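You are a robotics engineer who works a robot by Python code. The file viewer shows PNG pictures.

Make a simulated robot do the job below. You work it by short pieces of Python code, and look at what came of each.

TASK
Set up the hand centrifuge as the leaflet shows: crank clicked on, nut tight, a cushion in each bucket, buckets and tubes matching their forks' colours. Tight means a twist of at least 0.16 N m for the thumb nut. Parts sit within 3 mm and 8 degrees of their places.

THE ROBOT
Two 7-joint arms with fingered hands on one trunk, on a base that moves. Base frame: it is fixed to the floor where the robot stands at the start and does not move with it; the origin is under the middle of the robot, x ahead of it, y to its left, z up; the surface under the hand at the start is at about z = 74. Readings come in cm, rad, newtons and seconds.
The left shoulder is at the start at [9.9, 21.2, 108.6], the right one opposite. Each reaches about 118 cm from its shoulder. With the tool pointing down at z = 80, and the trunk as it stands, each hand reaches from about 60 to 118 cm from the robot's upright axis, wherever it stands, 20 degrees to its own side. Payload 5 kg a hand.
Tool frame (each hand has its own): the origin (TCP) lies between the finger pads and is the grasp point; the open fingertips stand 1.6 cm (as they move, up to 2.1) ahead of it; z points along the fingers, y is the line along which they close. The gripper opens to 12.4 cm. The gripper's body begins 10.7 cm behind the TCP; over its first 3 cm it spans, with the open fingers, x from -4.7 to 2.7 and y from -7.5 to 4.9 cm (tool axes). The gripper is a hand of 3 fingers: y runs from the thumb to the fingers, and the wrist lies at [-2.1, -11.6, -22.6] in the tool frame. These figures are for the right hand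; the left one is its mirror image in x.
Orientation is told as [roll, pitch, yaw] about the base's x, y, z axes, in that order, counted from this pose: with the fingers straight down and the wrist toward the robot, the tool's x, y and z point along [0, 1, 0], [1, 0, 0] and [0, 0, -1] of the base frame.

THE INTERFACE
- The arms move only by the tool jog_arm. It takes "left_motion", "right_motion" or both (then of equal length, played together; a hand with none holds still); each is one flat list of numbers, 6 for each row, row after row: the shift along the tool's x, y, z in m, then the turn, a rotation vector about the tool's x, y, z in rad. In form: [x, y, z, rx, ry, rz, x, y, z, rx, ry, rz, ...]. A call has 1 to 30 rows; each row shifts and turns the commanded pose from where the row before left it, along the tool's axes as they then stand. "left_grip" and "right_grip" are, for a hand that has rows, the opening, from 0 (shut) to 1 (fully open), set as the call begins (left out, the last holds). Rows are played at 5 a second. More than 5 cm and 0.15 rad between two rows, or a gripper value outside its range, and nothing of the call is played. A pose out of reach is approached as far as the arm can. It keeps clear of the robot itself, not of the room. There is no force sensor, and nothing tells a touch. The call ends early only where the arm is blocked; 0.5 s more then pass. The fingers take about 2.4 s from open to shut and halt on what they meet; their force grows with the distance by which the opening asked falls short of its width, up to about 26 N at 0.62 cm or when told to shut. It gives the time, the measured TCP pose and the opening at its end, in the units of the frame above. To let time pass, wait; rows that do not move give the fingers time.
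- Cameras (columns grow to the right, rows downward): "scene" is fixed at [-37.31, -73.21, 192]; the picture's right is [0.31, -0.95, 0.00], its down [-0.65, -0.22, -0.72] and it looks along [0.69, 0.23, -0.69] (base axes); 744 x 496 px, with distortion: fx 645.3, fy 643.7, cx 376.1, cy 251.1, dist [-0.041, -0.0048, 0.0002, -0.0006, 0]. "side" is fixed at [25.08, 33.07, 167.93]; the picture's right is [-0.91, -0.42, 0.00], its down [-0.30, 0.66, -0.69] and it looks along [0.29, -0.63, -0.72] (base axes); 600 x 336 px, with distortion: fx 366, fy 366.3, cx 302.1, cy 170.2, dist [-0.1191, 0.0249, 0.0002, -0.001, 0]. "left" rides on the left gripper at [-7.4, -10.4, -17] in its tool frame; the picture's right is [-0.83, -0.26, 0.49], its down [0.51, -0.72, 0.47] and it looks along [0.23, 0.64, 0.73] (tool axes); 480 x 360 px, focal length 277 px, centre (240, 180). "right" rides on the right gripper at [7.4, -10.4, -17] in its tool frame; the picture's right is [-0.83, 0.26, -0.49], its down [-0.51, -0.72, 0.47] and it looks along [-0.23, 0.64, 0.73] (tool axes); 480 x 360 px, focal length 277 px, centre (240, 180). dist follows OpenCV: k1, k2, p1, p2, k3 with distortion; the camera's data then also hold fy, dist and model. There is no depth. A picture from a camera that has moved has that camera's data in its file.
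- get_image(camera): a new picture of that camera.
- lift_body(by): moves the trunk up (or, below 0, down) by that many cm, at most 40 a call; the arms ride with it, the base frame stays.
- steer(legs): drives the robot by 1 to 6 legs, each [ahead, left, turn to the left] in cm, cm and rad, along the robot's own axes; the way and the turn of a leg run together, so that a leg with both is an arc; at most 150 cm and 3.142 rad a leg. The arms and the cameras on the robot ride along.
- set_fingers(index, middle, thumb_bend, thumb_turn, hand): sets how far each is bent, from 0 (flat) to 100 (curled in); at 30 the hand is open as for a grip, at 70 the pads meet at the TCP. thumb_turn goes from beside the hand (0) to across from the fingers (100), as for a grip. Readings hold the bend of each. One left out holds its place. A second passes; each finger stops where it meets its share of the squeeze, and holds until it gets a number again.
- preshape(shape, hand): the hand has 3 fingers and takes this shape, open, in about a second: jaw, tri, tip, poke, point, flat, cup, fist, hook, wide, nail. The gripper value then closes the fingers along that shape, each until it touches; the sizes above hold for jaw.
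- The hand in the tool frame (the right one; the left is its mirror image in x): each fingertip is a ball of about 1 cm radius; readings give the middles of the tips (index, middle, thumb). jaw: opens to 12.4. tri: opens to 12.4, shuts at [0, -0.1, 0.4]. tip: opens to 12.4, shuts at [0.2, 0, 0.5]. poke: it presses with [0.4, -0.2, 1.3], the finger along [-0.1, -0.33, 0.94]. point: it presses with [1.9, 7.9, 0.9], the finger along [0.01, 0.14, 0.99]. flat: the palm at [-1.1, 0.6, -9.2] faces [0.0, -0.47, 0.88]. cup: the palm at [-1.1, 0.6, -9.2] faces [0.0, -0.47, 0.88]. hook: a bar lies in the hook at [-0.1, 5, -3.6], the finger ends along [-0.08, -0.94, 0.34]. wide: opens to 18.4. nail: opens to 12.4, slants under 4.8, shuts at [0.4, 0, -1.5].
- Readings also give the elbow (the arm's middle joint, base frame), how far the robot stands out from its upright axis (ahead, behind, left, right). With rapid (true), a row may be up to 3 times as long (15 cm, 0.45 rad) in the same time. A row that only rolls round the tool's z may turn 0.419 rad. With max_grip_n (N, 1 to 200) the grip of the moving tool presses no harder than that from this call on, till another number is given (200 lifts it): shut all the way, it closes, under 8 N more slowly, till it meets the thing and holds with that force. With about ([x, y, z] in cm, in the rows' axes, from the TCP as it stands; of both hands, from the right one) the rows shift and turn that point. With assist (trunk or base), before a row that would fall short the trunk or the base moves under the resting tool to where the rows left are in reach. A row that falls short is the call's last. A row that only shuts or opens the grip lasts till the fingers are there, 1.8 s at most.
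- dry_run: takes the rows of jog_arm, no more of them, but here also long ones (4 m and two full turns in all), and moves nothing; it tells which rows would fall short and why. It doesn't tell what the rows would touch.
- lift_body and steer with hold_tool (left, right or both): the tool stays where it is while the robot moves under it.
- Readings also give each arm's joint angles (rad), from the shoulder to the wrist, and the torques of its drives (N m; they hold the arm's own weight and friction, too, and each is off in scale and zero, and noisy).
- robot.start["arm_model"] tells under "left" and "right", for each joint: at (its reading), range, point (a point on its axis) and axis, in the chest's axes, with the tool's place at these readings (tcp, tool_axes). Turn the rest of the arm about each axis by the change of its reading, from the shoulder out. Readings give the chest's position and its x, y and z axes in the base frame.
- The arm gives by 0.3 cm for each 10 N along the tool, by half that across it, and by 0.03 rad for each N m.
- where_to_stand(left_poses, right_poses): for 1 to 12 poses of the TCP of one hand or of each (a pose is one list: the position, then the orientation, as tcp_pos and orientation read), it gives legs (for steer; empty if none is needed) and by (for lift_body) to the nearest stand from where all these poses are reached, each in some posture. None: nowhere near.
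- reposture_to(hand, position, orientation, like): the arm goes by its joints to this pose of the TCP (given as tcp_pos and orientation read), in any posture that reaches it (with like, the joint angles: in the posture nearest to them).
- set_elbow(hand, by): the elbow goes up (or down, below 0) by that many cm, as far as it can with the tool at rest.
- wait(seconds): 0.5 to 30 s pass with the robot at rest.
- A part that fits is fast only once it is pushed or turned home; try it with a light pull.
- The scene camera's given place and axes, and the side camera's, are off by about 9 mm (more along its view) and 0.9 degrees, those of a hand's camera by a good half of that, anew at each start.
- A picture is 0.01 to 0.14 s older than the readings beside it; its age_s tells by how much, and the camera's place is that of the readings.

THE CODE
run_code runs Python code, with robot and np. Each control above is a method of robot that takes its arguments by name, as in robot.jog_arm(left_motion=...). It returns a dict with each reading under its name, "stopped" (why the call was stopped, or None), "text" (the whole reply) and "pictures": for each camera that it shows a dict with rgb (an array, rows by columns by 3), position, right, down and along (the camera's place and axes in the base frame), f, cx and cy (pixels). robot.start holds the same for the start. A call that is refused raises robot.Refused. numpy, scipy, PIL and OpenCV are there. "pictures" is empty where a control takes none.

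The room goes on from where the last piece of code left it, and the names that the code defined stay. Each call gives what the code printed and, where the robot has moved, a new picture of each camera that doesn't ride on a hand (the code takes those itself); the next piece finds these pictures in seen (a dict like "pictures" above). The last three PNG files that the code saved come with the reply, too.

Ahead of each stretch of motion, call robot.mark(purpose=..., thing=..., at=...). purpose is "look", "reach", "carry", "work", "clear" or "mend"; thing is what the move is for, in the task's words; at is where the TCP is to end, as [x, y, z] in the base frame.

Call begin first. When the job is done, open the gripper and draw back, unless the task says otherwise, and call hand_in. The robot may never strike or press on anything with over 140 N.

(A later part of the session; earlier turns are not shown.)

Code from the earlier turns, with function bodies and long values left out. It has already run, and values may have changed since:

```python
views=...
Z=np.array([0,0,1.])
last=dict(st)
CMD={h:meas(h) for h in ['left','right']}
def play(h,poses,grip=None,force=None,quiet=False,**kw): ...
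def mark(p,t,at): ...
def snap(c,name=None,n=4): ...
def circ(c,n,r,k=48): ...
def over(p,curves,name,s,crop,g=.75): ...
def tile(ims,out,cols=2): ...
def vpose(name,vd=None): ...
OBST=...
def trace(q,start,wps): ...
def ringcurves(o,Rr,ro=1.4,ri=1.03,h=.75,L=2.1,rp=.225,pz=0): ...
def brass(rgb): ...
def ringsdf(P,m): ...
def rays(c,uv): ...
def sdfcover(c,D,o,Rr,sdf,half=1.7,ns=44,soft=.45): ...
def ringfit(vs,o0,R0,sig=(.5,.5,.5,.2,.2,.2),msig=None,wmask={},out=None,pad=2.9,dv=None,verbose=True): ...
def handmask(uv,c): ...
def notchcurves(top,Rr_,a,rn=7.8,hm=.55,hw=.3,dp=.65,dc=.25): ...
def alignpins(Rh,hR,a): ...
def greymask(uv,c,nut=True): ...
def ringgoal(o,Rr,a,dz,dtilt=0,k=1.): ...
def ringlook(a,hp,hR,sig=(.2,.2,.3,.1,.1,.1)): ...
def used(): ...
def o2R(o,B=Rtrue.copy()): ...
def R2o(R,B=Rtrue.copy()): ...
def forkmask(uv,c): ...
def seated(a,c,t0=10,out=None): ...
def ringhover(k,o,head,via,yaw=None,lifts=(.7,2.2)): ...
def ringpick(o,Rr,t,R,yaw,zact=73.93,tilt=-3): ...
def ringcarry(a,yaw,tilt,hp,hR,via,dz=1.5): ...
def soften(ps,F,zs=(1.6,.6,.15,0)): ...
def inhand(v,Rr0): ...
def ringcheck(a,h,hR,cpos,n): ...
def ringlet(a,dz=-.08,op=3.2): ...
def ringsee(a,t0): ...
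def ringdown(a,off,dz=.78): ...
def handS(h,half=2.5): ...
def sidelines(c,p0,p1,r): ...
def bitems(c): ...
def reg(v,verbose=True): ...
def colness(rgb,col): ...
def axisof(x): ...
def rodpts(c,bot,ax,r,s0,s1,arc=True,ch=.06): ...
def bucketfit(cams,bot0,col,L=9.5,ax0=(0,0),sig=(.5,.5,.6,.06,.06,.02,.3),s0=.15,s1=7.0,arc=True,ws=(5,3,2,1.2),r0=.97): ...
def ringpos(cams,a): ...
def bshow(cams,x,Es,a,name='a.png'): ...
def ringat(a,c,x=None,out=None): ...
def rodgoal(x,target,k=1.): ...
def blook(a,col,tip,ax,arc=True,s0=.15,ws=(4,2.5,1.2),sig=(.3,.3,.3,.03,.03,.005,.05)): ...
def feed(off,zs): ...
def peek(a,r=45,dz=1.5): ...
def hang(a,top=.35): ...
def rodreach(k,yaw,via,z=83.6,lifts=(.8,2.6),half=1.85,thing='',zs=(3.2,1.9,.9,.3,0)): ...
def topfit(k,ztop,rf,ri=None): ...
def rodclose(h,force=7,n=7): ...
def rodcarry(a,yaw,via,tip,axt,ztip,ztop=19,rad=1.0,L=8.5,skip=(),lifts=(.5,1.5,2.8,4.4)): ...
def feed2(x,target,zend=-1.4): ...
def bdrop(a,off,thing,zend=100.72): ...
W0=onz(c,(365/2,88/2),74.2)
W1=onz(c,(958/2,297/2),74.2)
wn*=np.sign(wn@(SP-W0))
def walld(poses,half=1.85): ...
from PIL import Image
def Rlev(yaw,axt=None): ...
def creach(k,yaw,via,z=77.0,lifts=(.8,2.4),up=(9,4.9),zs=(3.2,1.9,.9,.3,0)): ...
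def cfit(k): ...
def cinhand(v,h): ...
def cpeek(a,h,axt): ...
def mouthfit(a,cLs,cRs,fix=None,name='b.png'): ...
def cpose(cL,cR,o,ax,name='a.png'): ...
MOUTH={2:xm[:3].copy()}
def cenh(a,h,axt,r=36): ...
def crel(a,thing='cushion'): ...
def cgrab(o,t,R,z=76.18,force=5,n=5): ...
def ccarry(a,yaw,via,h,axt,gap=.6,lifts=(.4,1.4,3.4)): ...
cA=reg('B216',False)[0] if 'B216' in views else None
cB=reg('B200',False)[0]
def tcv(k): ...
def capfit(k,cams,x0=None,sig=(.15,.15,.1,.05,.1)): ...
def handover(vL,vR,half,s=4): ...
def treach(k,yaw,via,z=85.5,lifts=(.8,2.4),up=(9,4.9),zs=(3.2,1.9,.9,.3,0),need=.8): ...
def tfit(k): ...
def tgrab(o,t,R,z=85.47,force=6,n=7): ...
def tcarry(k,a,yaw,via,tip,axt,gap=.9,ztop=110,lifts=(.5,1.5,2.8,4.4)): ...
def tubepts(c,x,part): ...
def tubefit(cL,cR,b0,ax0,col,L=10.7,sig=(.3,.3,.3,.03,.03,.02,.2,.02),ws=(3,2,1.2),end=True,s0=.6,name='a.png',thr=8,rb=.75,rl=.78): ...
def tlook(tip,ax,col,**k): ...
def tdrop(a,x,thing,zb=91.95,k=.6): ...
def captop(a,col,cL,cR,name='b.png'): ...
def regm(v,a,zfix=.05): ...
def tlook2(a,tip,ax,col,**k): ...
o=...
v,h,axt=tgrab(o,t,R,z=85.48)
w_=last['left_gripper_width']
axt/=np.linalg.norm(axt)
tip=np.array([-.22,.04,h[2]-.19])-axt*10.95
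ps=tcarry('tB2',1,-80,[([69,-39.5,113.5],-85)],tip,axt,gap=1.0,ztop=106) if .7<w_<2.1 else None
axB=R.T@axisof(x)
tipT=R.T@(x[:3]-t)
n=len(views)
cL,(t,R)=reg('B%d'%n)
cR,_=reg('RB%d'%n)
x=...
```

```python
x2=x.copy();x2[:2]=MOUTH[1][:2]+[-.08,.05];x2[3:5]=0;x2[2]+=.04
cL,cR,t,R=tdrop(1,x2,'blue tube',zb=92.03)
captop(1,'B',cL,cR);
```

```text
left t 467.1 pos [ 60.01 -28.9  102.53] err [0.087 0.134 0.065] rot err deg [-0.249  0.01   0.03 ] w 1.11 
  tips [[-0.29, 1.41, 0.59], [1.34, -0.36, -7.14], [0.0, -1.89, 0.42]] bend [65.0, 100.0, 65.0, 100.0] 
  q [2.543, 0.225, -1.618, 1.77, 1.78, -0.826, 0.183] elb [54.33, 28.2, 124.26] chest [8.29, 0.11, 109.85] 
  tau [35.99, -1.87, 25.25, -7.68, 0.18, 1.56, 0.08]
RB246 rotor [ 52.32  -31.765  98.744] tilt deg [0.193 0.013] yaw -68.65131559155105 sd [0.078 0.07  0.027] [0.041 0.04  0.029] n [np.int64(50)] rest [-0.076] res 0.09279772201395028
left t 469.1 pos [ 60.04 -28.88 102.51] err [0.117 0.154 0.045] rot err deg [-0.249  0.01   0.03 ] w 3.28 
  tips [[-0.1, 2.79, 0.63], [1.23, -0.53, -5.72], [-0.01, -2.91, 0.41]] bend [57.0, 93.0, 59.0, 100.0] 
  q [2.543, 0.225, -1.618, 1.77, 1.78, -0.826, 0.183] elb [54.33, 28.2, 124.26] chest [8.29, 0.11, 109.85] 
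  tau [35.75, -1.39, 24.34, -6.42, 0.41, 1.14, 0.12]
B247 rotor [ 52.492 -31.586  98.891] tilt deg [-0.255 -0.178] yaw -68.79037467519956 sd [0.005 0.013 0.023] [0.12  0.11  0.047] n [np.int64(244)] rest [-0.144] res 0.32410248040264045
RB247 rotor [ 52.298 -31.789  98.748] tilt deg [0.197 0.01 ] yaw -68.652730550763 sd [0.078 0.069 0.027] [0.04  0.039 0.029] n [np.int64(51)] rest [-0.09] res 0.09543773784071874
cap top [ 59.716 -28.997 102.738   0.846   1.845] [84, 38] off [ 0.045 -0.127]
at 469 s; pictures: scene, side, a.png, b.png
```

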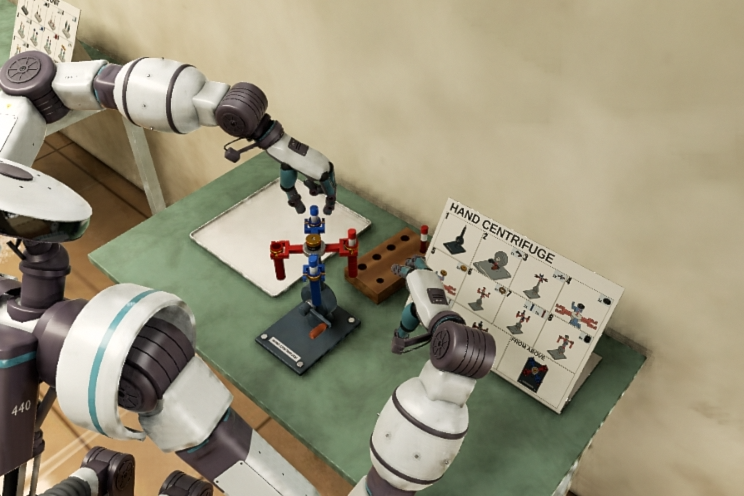

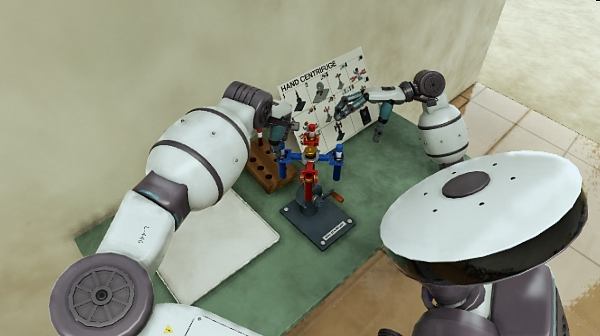

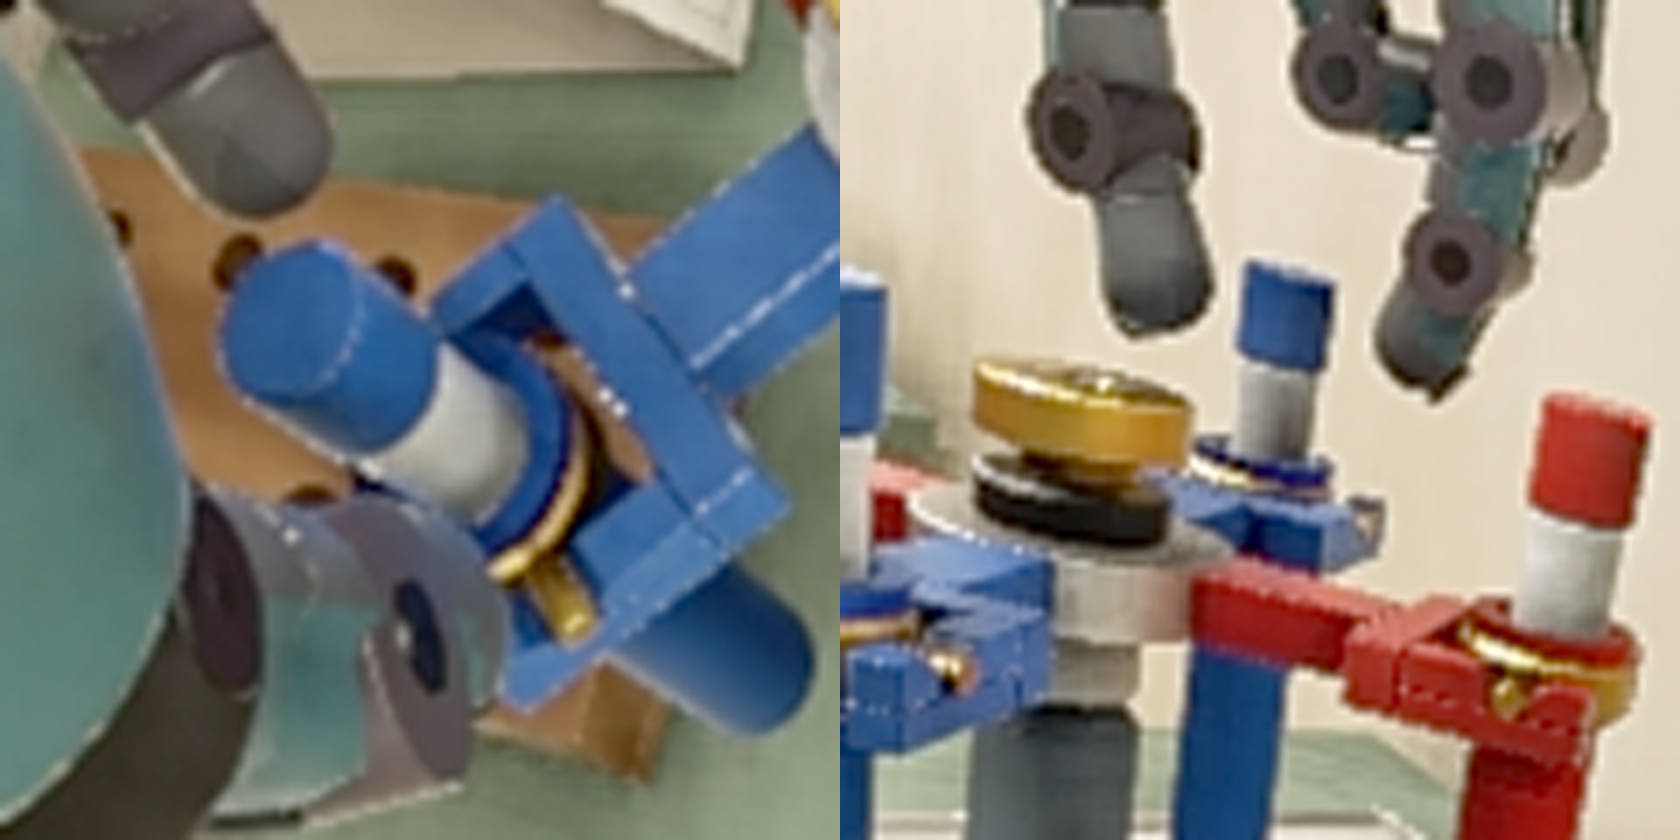

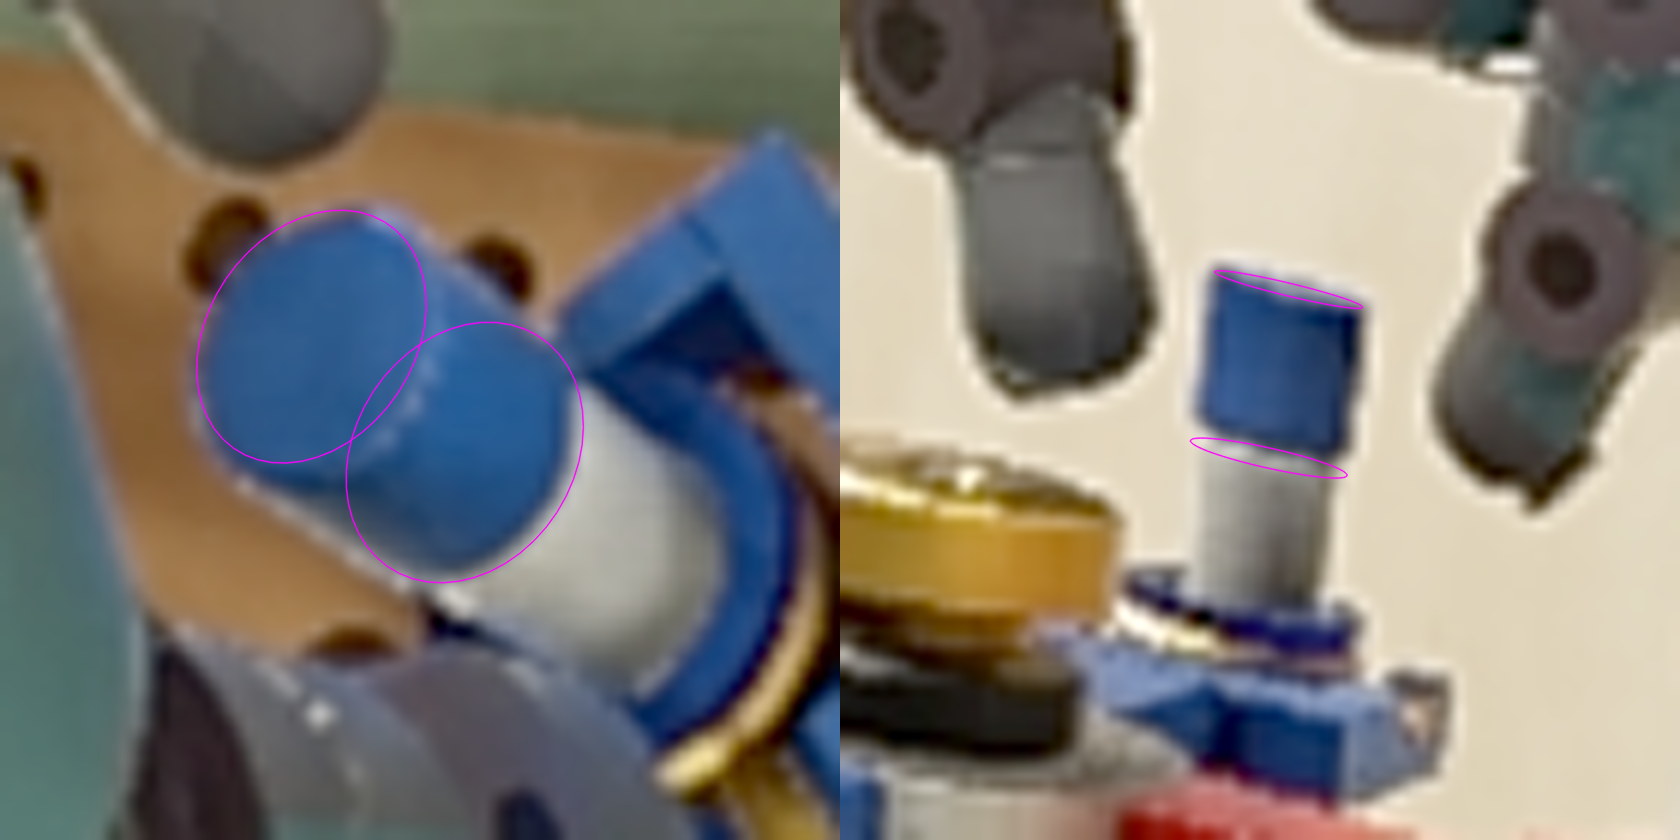

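```python
d_=(W1-W0)/np.linalg.norm(W1-W0);print(W0,W1,wn)
ln=np.array([W1+d_*s for s in np.linspace(0,40,12)]);ln[:,2]=74.25
tile([over(c,[ln],None,4,cr,g=.7) for c,cr in((cA,(80,200,320,360)),(cB,(160,60,400,220)))],'a.png')
ps=treach('tR2',-72,[(np.array([66,-35.5,107.]),Rlev(-77)),(np.array([77.8,-47.5,102.5]),Rlev(-72))],lifts=(.8,2.2,3.4),z=85.36)
print(ps is not None)
```

```text
[113.827   8.129  74.2  ] [ 95.981 -33.449  74.2  ] [-0.919  0.394 -0.   ]
21 [((1.7, 0), 'tb1'), ((3.5, 12), 'leafL'), ((4.9, 0), 'bk1'), ((5.7, 0), 'pr11')] wall 3.4
True
at 469 s; pictures: scene, side, a.png
```

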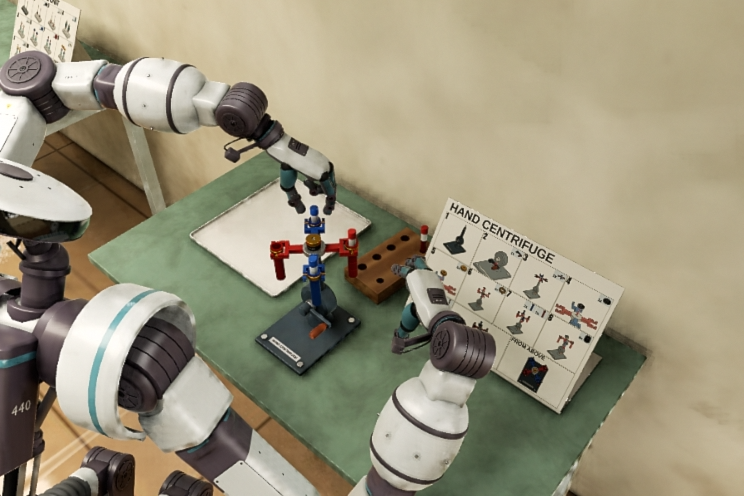

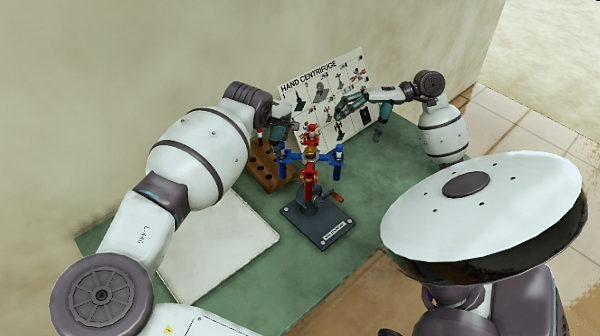

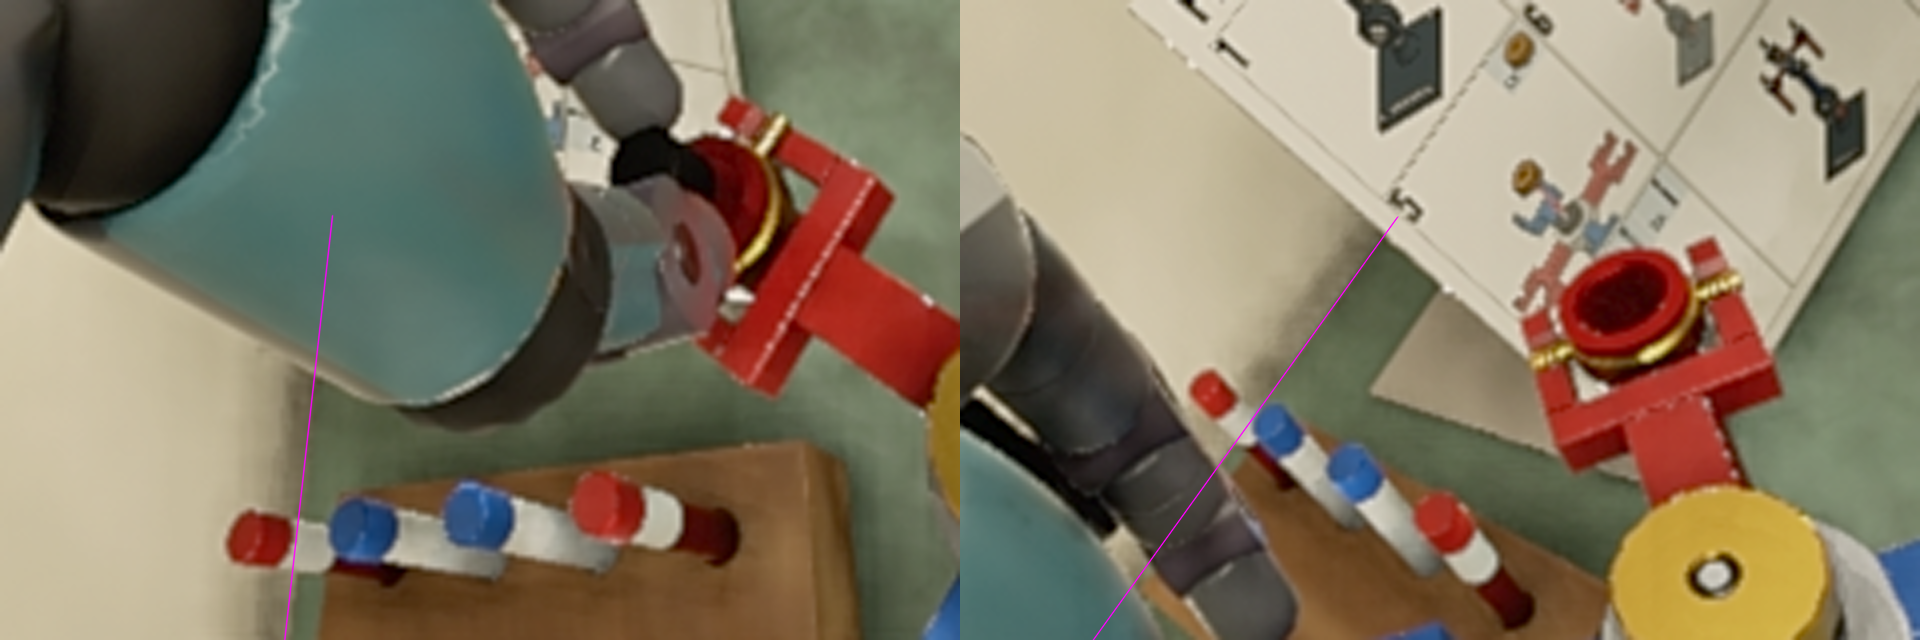

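```python
ps=treach('tR2',-72,[(np.array([65,-34.5,107.6]),Rlev(-77)),(np.array([77.8,-47.5,102.5]),Rlev(-72))],lifts=(.8,2.2,3.7),z=85.36)
if ps:
    mark('reach','red tube',ps[-1][0]);play('left',ps,grip=3.5/12.4,force=200);o,t,R=tfit('tR2')
```

```text
21 [((2.2, 0), 'tb1'), ((3.5, 12), 'leafL'), ((5.3, 0), 'bk1'), ((6.2, 0), 'pr1-1')] wall 3.4
left t 473.7 pos [ 79.4  -49.15  85.29] err [ 0.104  0.077 -0.07 ] rot err deg [ 0.051 -0.091 -0.016] w 3.18 
  tips [[-0.1, 2.79, 0.63], [1.23, -0.53, -5.72], [0.04, -2.78, 0.41]] bend [57.0, 93.0, 59.0, 100.0] 
  q [2.213, -0.37, -1.641, 0.703, 1.791, -0.852, -0.248] elb [53.07, 0.06, 108.98] chest [8.33, -0.0, 109.85] 
  tau [41.95, -5.37, 19.22, -3.74, 0.67, 1.17, 0.0]
tR2 cap [ 79.181 -49.063  85.888   0.847   1.839] [94] off [-0.01   0.127 -0.   ] in tool [-0.223 -0.039 -0.611] hand err [ 0.119  0.169 -0.08 ]
at 474 s; pictures: scene, side, a.png
```

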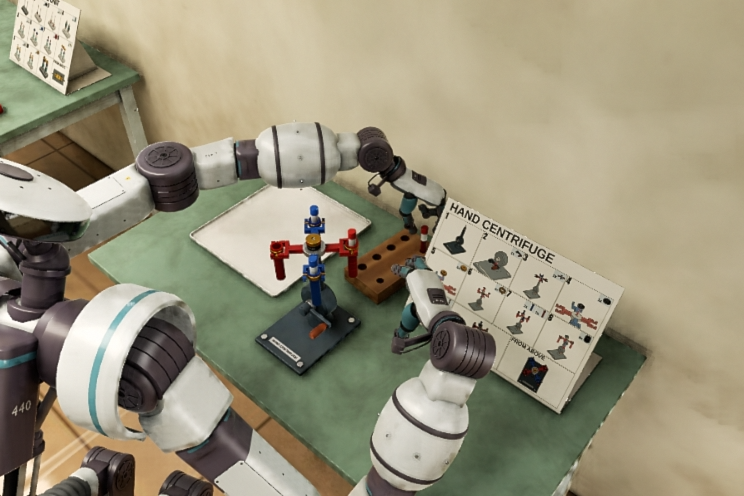

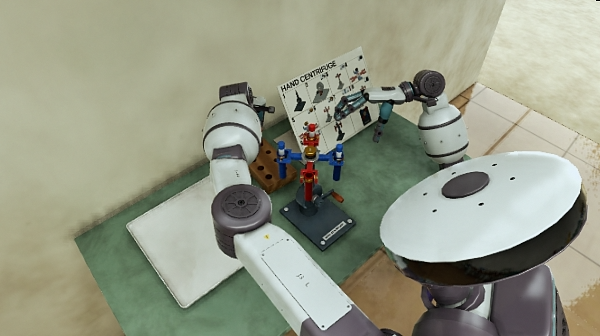

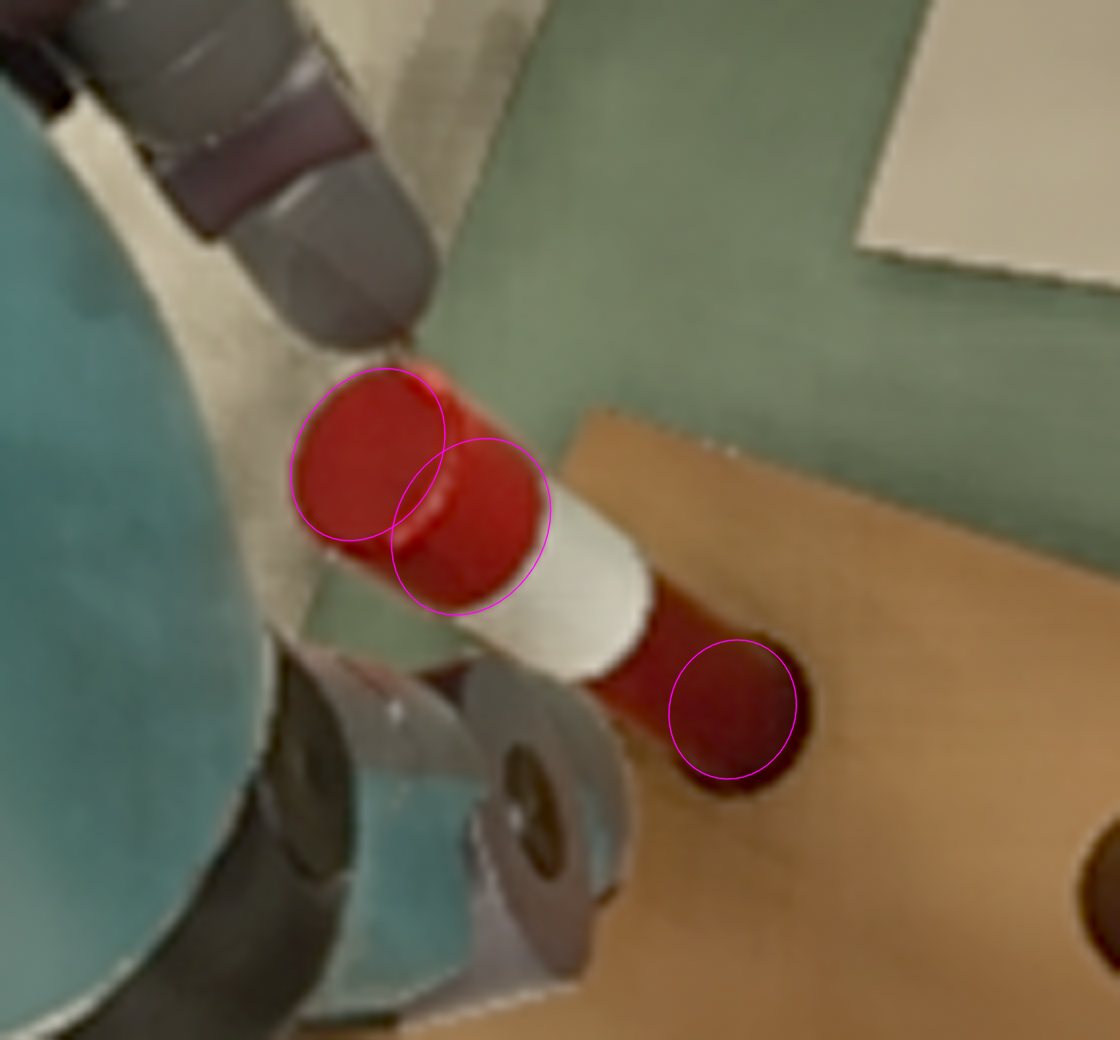

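```python
v,h,axt=tgrab(o,t,R,z=85.4)
Image.open('a.png').save('b.png')
w_=last['left_gripper_width']
axt=np.array([-.004,.069,-.998]);axt/=np.linalg.norm(axt);tip=np.array([-.24,.0,h[2]-.19])-axt*10.95;print(tip,axt)
ps=tcarry('tR2',2,-60,[([70,-41,116.3],-68),([54,-28,116.3],-62)],tip,axt,gap=1.05,ztop=107) if .7<w_<2.1 else None
if ps:
    mark('carry','red tube',ps[-1][0]-Z*8.3);play('left',ps);del OBST['tR2']
    x,cL,cR,tipT,axB=tlook(tip,axt,'R',sig=(.3,.3,.1,.03,.03,.01,.02,.01),thr=8,ws=(4,2.5,1.2))
```

```text
left t 475.6 pos [ 79.41 -49.22  85.55] err [0.196 0.046 0.088] rot err deg [ 0.051 -0.091 -0.016] w 0.92 
  tips [[-0.25, 1.3, 0.61], [1.22, -0.58, -6.7], [-0.06, -1.92, 0.38]] bend [66.0, 98.0, 65.0, 100.0] 
  q [2.215, -0.368, -1.641, 0.707, 1.789, -0.852, -0.244] elb [53.3, 0.83, 108.76] chest [8.34, -0.0, 109.85] 
  tau [41.8, -4.67, 19.55, -3.05, 0.75, 1.02, 0.16]
top in tool [-0.098 -0.22  -0.359] z 85.54093317290523
[-0.196 -0.755 10.375] [-0.004  0.069 -0.998]
27 [((3.6, 18), ('held', 'bk2')), ((3.9, 0), ('hand', 'leafL')), ((3.9, 15), ('held', 'tb1')), ((4.1, 18), ('held', 'arm2'))] wall 3.4
left t 481.5 pos [ 49.89 -24.39 110.7 ] err [0.078 0.009 0.078] rot err deg [-0.168 -0.164  0.122] w 0.84 
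  tips [[-0.25, 1.3, 0.61], [1.18, -0.32, -7.06], [-0.06, -1.92, 0.38]] bend [65.0, 100.0, 66.0, 100.0] 
  q [2.627, 0.295, -1.412, 2.056, 1.534, -1.115, 0.876] elb [52.43, 31.63, 128.37] chest [8.35, -0.0, 109.87] 
  tau [31.44, -1.7, 23.67, -9.74, -0.67, 0.94, 0.17]
B251 rotor [ 52.446 -31.691  98.865] tilt deg [-0.053  0.007] yaw -68.90639472698845 sd [0.02  0.023 0.046] [0.106 0.116 0.073] n [np.int64(182)] rest [-0.092] res 0.22690734222072645
RB251 rotor [ 52.31  -31.751  98.747] tilt deg [0.198 0.017] yaw -68.65234303160217 sd [0.08  0.071 0.028] [0.043 0.039 0.029] n [np.int64(51)] rest [-0.05] res 0.09920012635866654
bottom [ 49.831 -24.708  99.903] lean [-1.591  2.062] rb,L,rl [ 0.751 11.088  0.739] sd [0.012 0.011 0.016] n [69, 35, 9, 70, 27, 10] res 0.19
bottom off mouth [ 0.214 -0.223  0.653]
tip in tool [-0.111 -0.464 10.719] axis [-0.009  0.026 -1.   ] hand err [0.029 0.063 0.088]
at 481 s; pictures: scene, side, b.png, a.png
```

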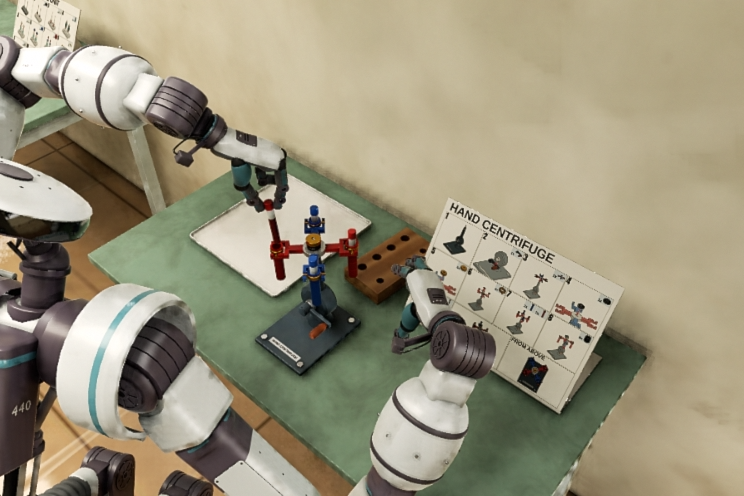

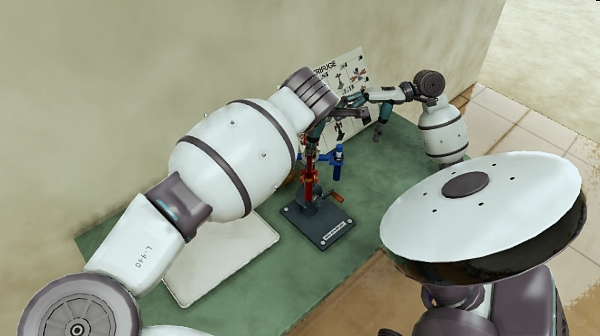

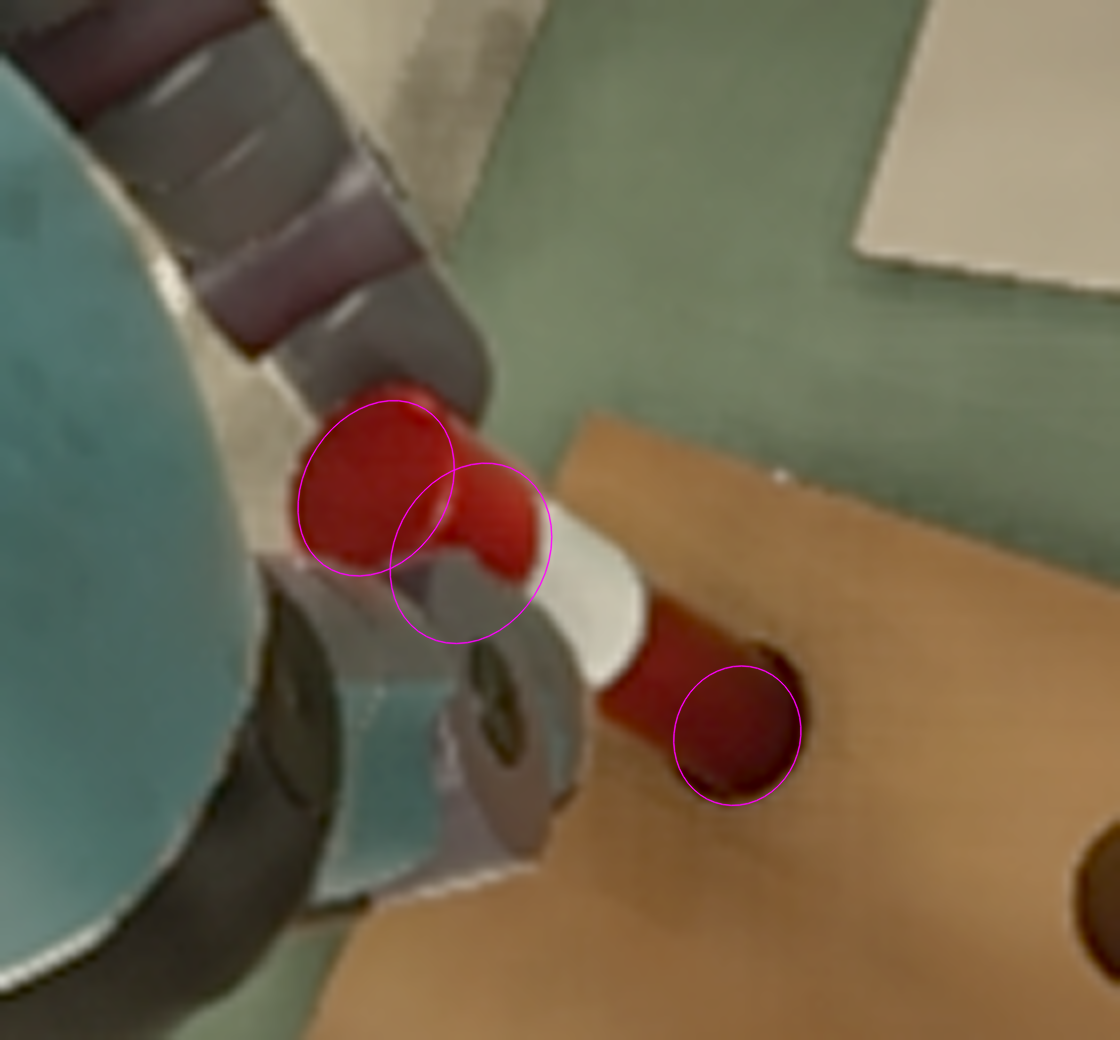

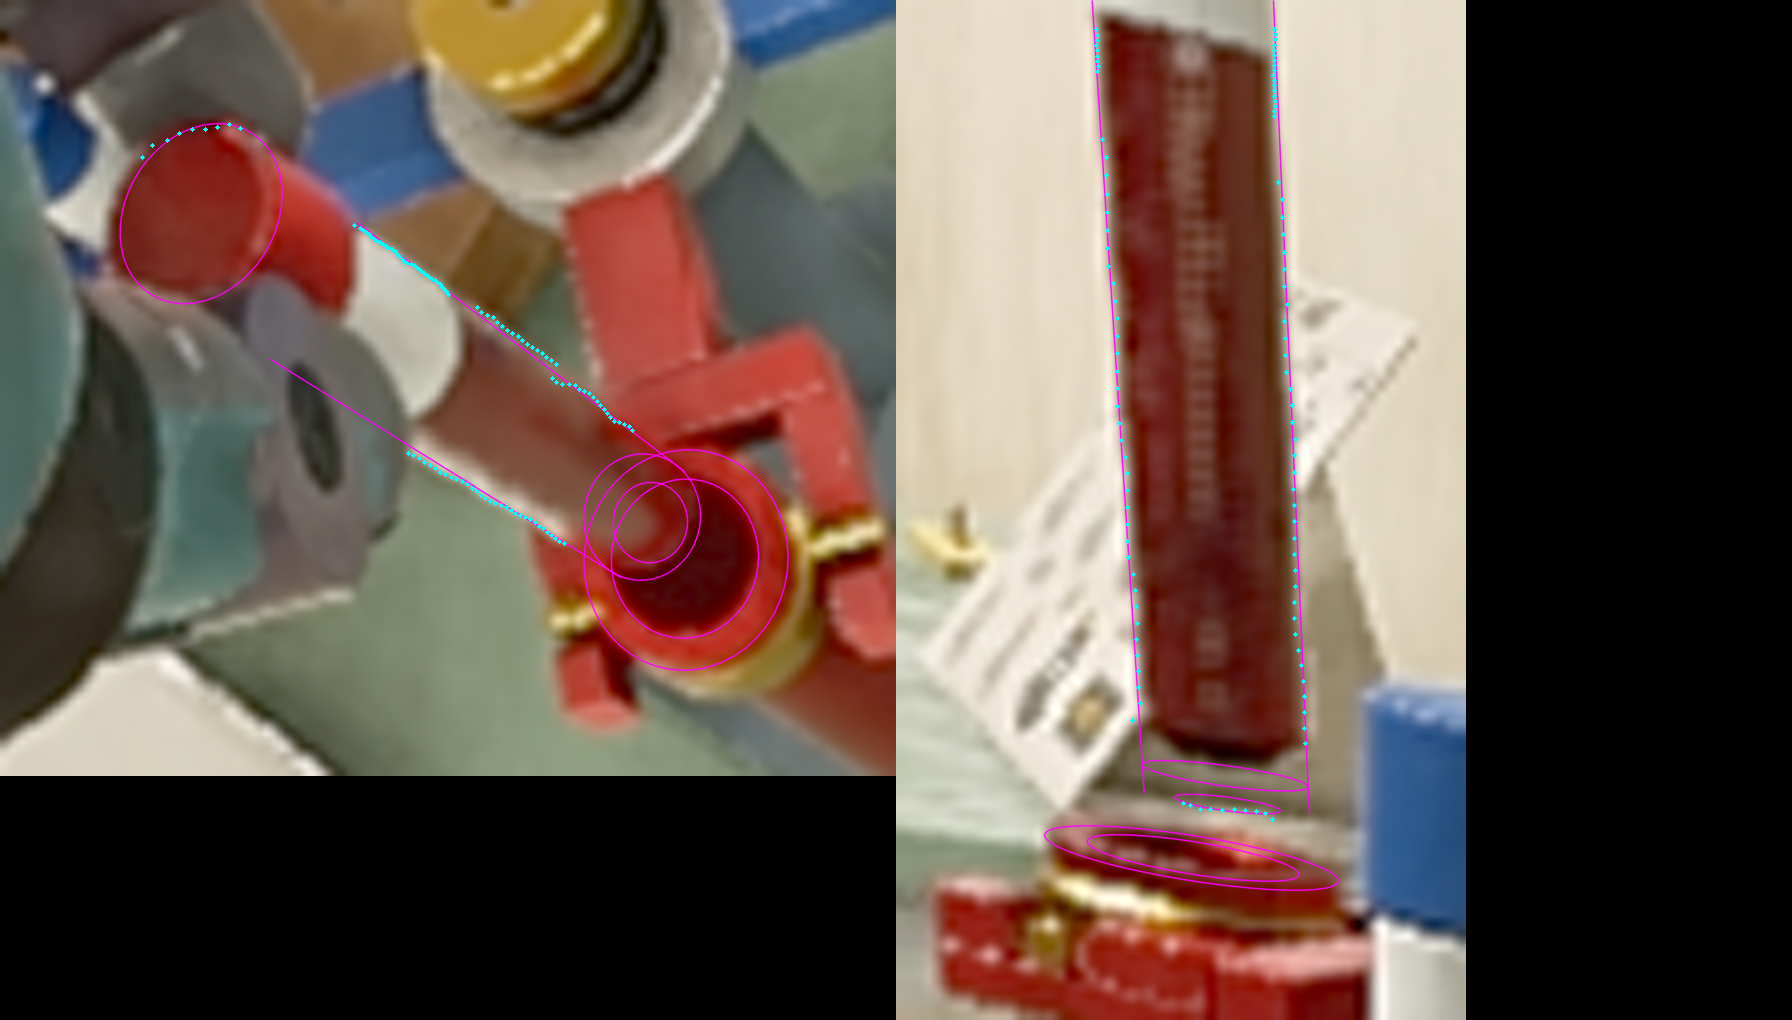

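```python
cL,(t,R)=reg('B251',False)
x=tubefit(cL,cR,x[:3]+axisof(x)*.5,axisof(x),'R',L=10.95,sig=(.2,.2,.03,.03,.03,.005,.01,.005),thr=8,ws=(2,1.5,1.2),rb=.745,rl=.76)
tipT=R.T@(x[:3]-t);axB=R.T@axisof(x);print(tipT,axB)
```

```text
bottom [ 49.819 -24.703 100.373] lean [-1.576  2.343] rb,L,rl [ 0.748 10.793  0.759] sd [0.011 0.012 0.014] n [68, 34, 13, 72, 21, 10] res 0.21
bottom off mouth [ 0.202 -0.218  1.123]
[-0.12 -0.44 10.25] [-0.006  0.022 -1.   ]
at 481 s; pictures: a.png
```

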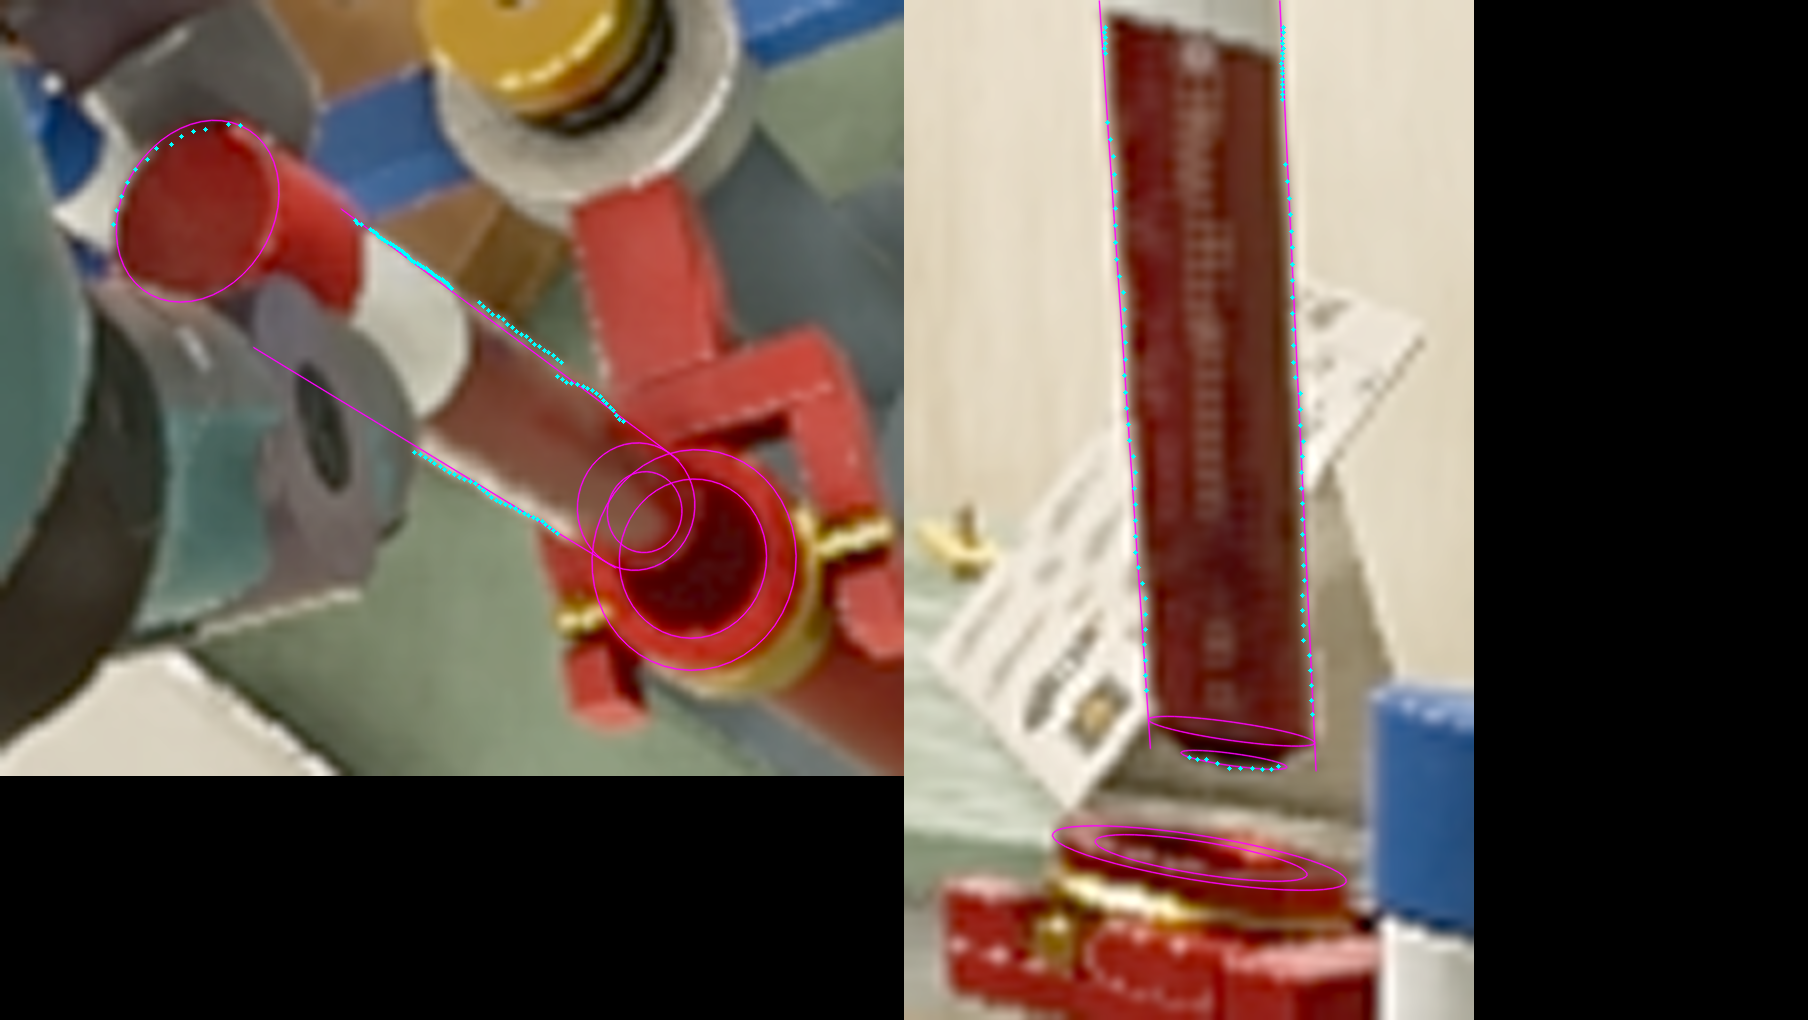

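```python
x[3:5]*=.92
feed2(x,MOUTH[2]+[-.03,-.02,0],-1.4)
n=len(views);snap('left','B%d'%n,n=8);snap('right','RB%d'%n,n=10)
cL,(t,R)=reg('B%d'%n);cR,_=reg('RB%d'%n)
x=tubefit(cL,cR,t+R@tipT,R@axB,'R',L=10.85,sig=(.15,.15,.03,.02,.02,.005,.01,.005),thr=8,ws=(2.5,1.5,1.2),rb=.745,rl=.76,end=False,s0=2.2)
print(R.T@(x[:3]-t),tipT,'hand err',vpose('B%d'%n)[0]-CMD['left'][0])
```

```text
left t 483.3 pos [ 49.76 -24.61 108.12] err [-0.082 -0.021  0.022] rot err deg [-0.246 -0.281  0.113] w 0.84 
  tips [[-0.25, 1.3, 0.61], [1.18, -0.32, -7.06], [-0.06, -1.92, 0.38]] bend [65.0, 100.0, 66.0, 100.0] 
  q [2.615, 0.276, -1.443, 2.054, 1.534, -1.115, 0.88] elb [52.95, 30.87, 127.98] chest [8.33, -0.0, 109.85] 
  tau [31.28, -2.7, 24.81, -9.45, -0.4, 0.88, 0.32]
B253 rotor [ 52.448 -31.645  98.801] tilt deg [-0.093  0.021] yaw -68.86801784414655 sd [0.022 0.025 0.048] [0.108 0.148 0.082] n [np.int64(167)] rest [-0.041] res 0.2568719690719937
RB253 rotor [ 52.309 -31.773  98.747] tilt deg [0.202 0.02 ] yaw -68.6540995739918 sd [0.078 0.07  0.027] [0.044 0.039 0.029] n [np.int64(52)] rest [-0.095] res 0.12339228413417541
bottom [ 49.659 -24.398  97.83 ] lean [-1.618 -1.454] rb,L,rl [ 0.736 10.848  0.718] sd [0.013 0.016 0.033] n [61, 36, 7, 71, 72] res 0.18
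bottom off mouth [ 0.041  0.087 -1.42 ]
[ 0.149 -0.52  10.268] [-0.12 -0.44 10.25] hand err [-0.109  0.033  0.026]
at 483 s; pictures: scene, side, a.png
```

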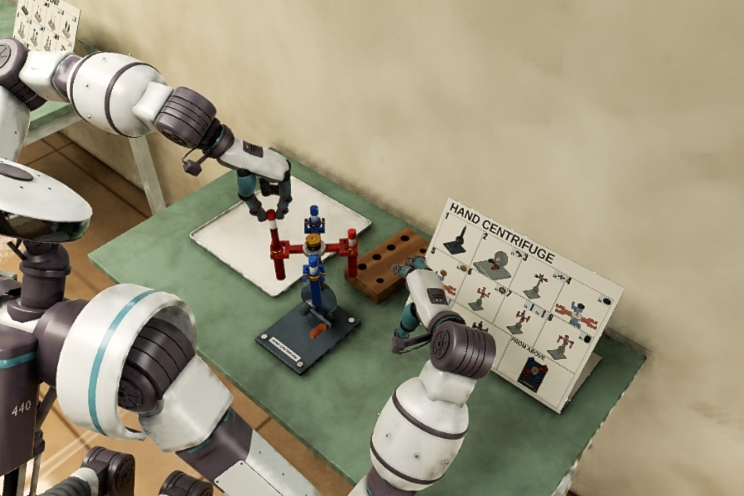

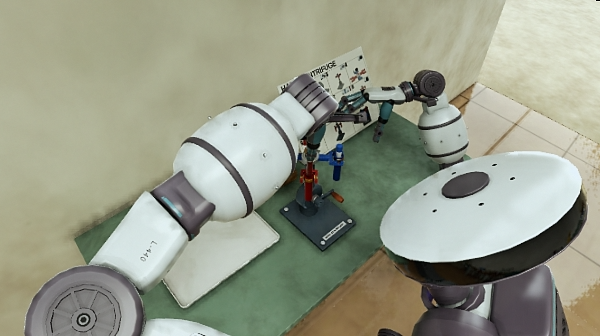

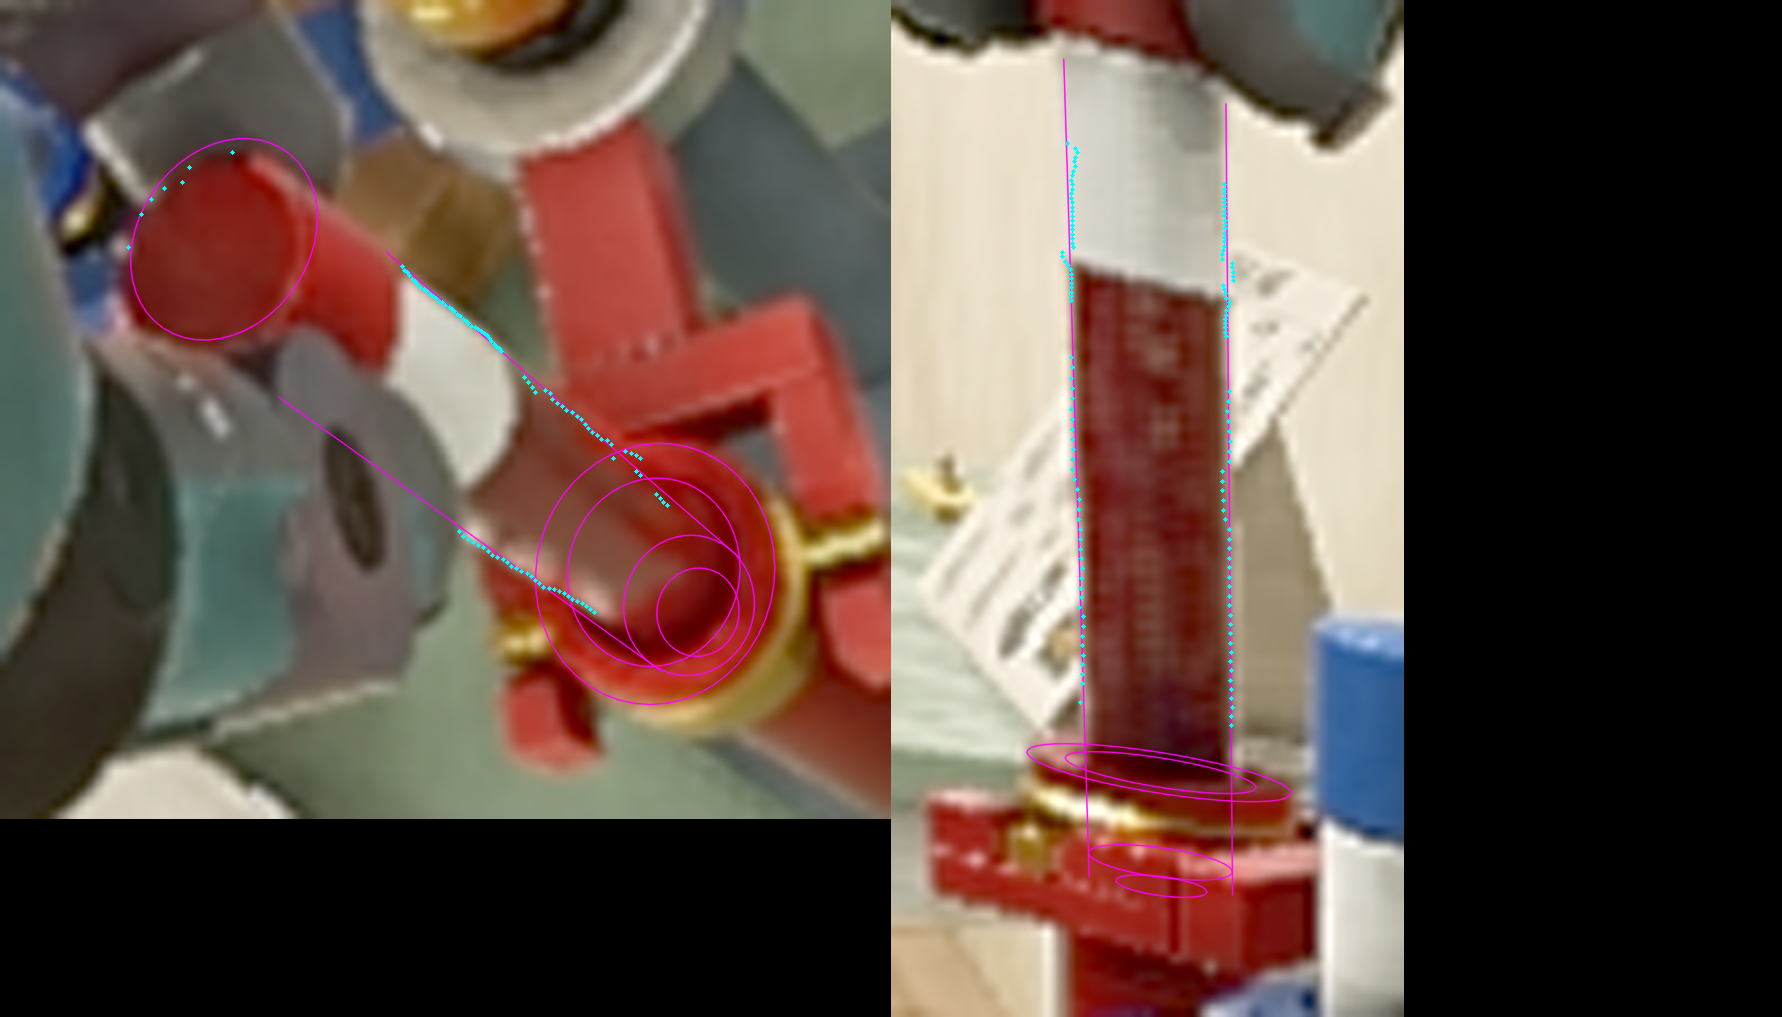

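```python
for nm,hh in(('tips',np.array([-.15,-.31,.5])),('first look',tipT+axB*10.0)):
    print(nm,t+R@hh-MOUTH[2])
print('fit',x[:3]+axisof(x)*10-MOUTH[2])
xc,n=capfit('tR',[cL,cR],np.r_[x[:3]+axisof(x)*10.9,.85,1.7],sig=(.2,.2,.1,.01,.03));print(xc,n,xc[:3]-MOUTH[2])
over(cL,[circ(xc[:3],Z,.8),circ(xc[:3]-Z*xc[4],Z,.85)],'a.png',10,(205,195,295,285),g=.6);
```

```text
tips [-0.194  0.021  8.353]
first look [-0.179 -0.067  8.603]
fit [-0.241 -0.167  8.573]
[ 49.369 -24.508 108.753   0.855   1.697] [59, 18] [-0.248 -0.023  9.503]
at 483 s; pictures: a.png
```

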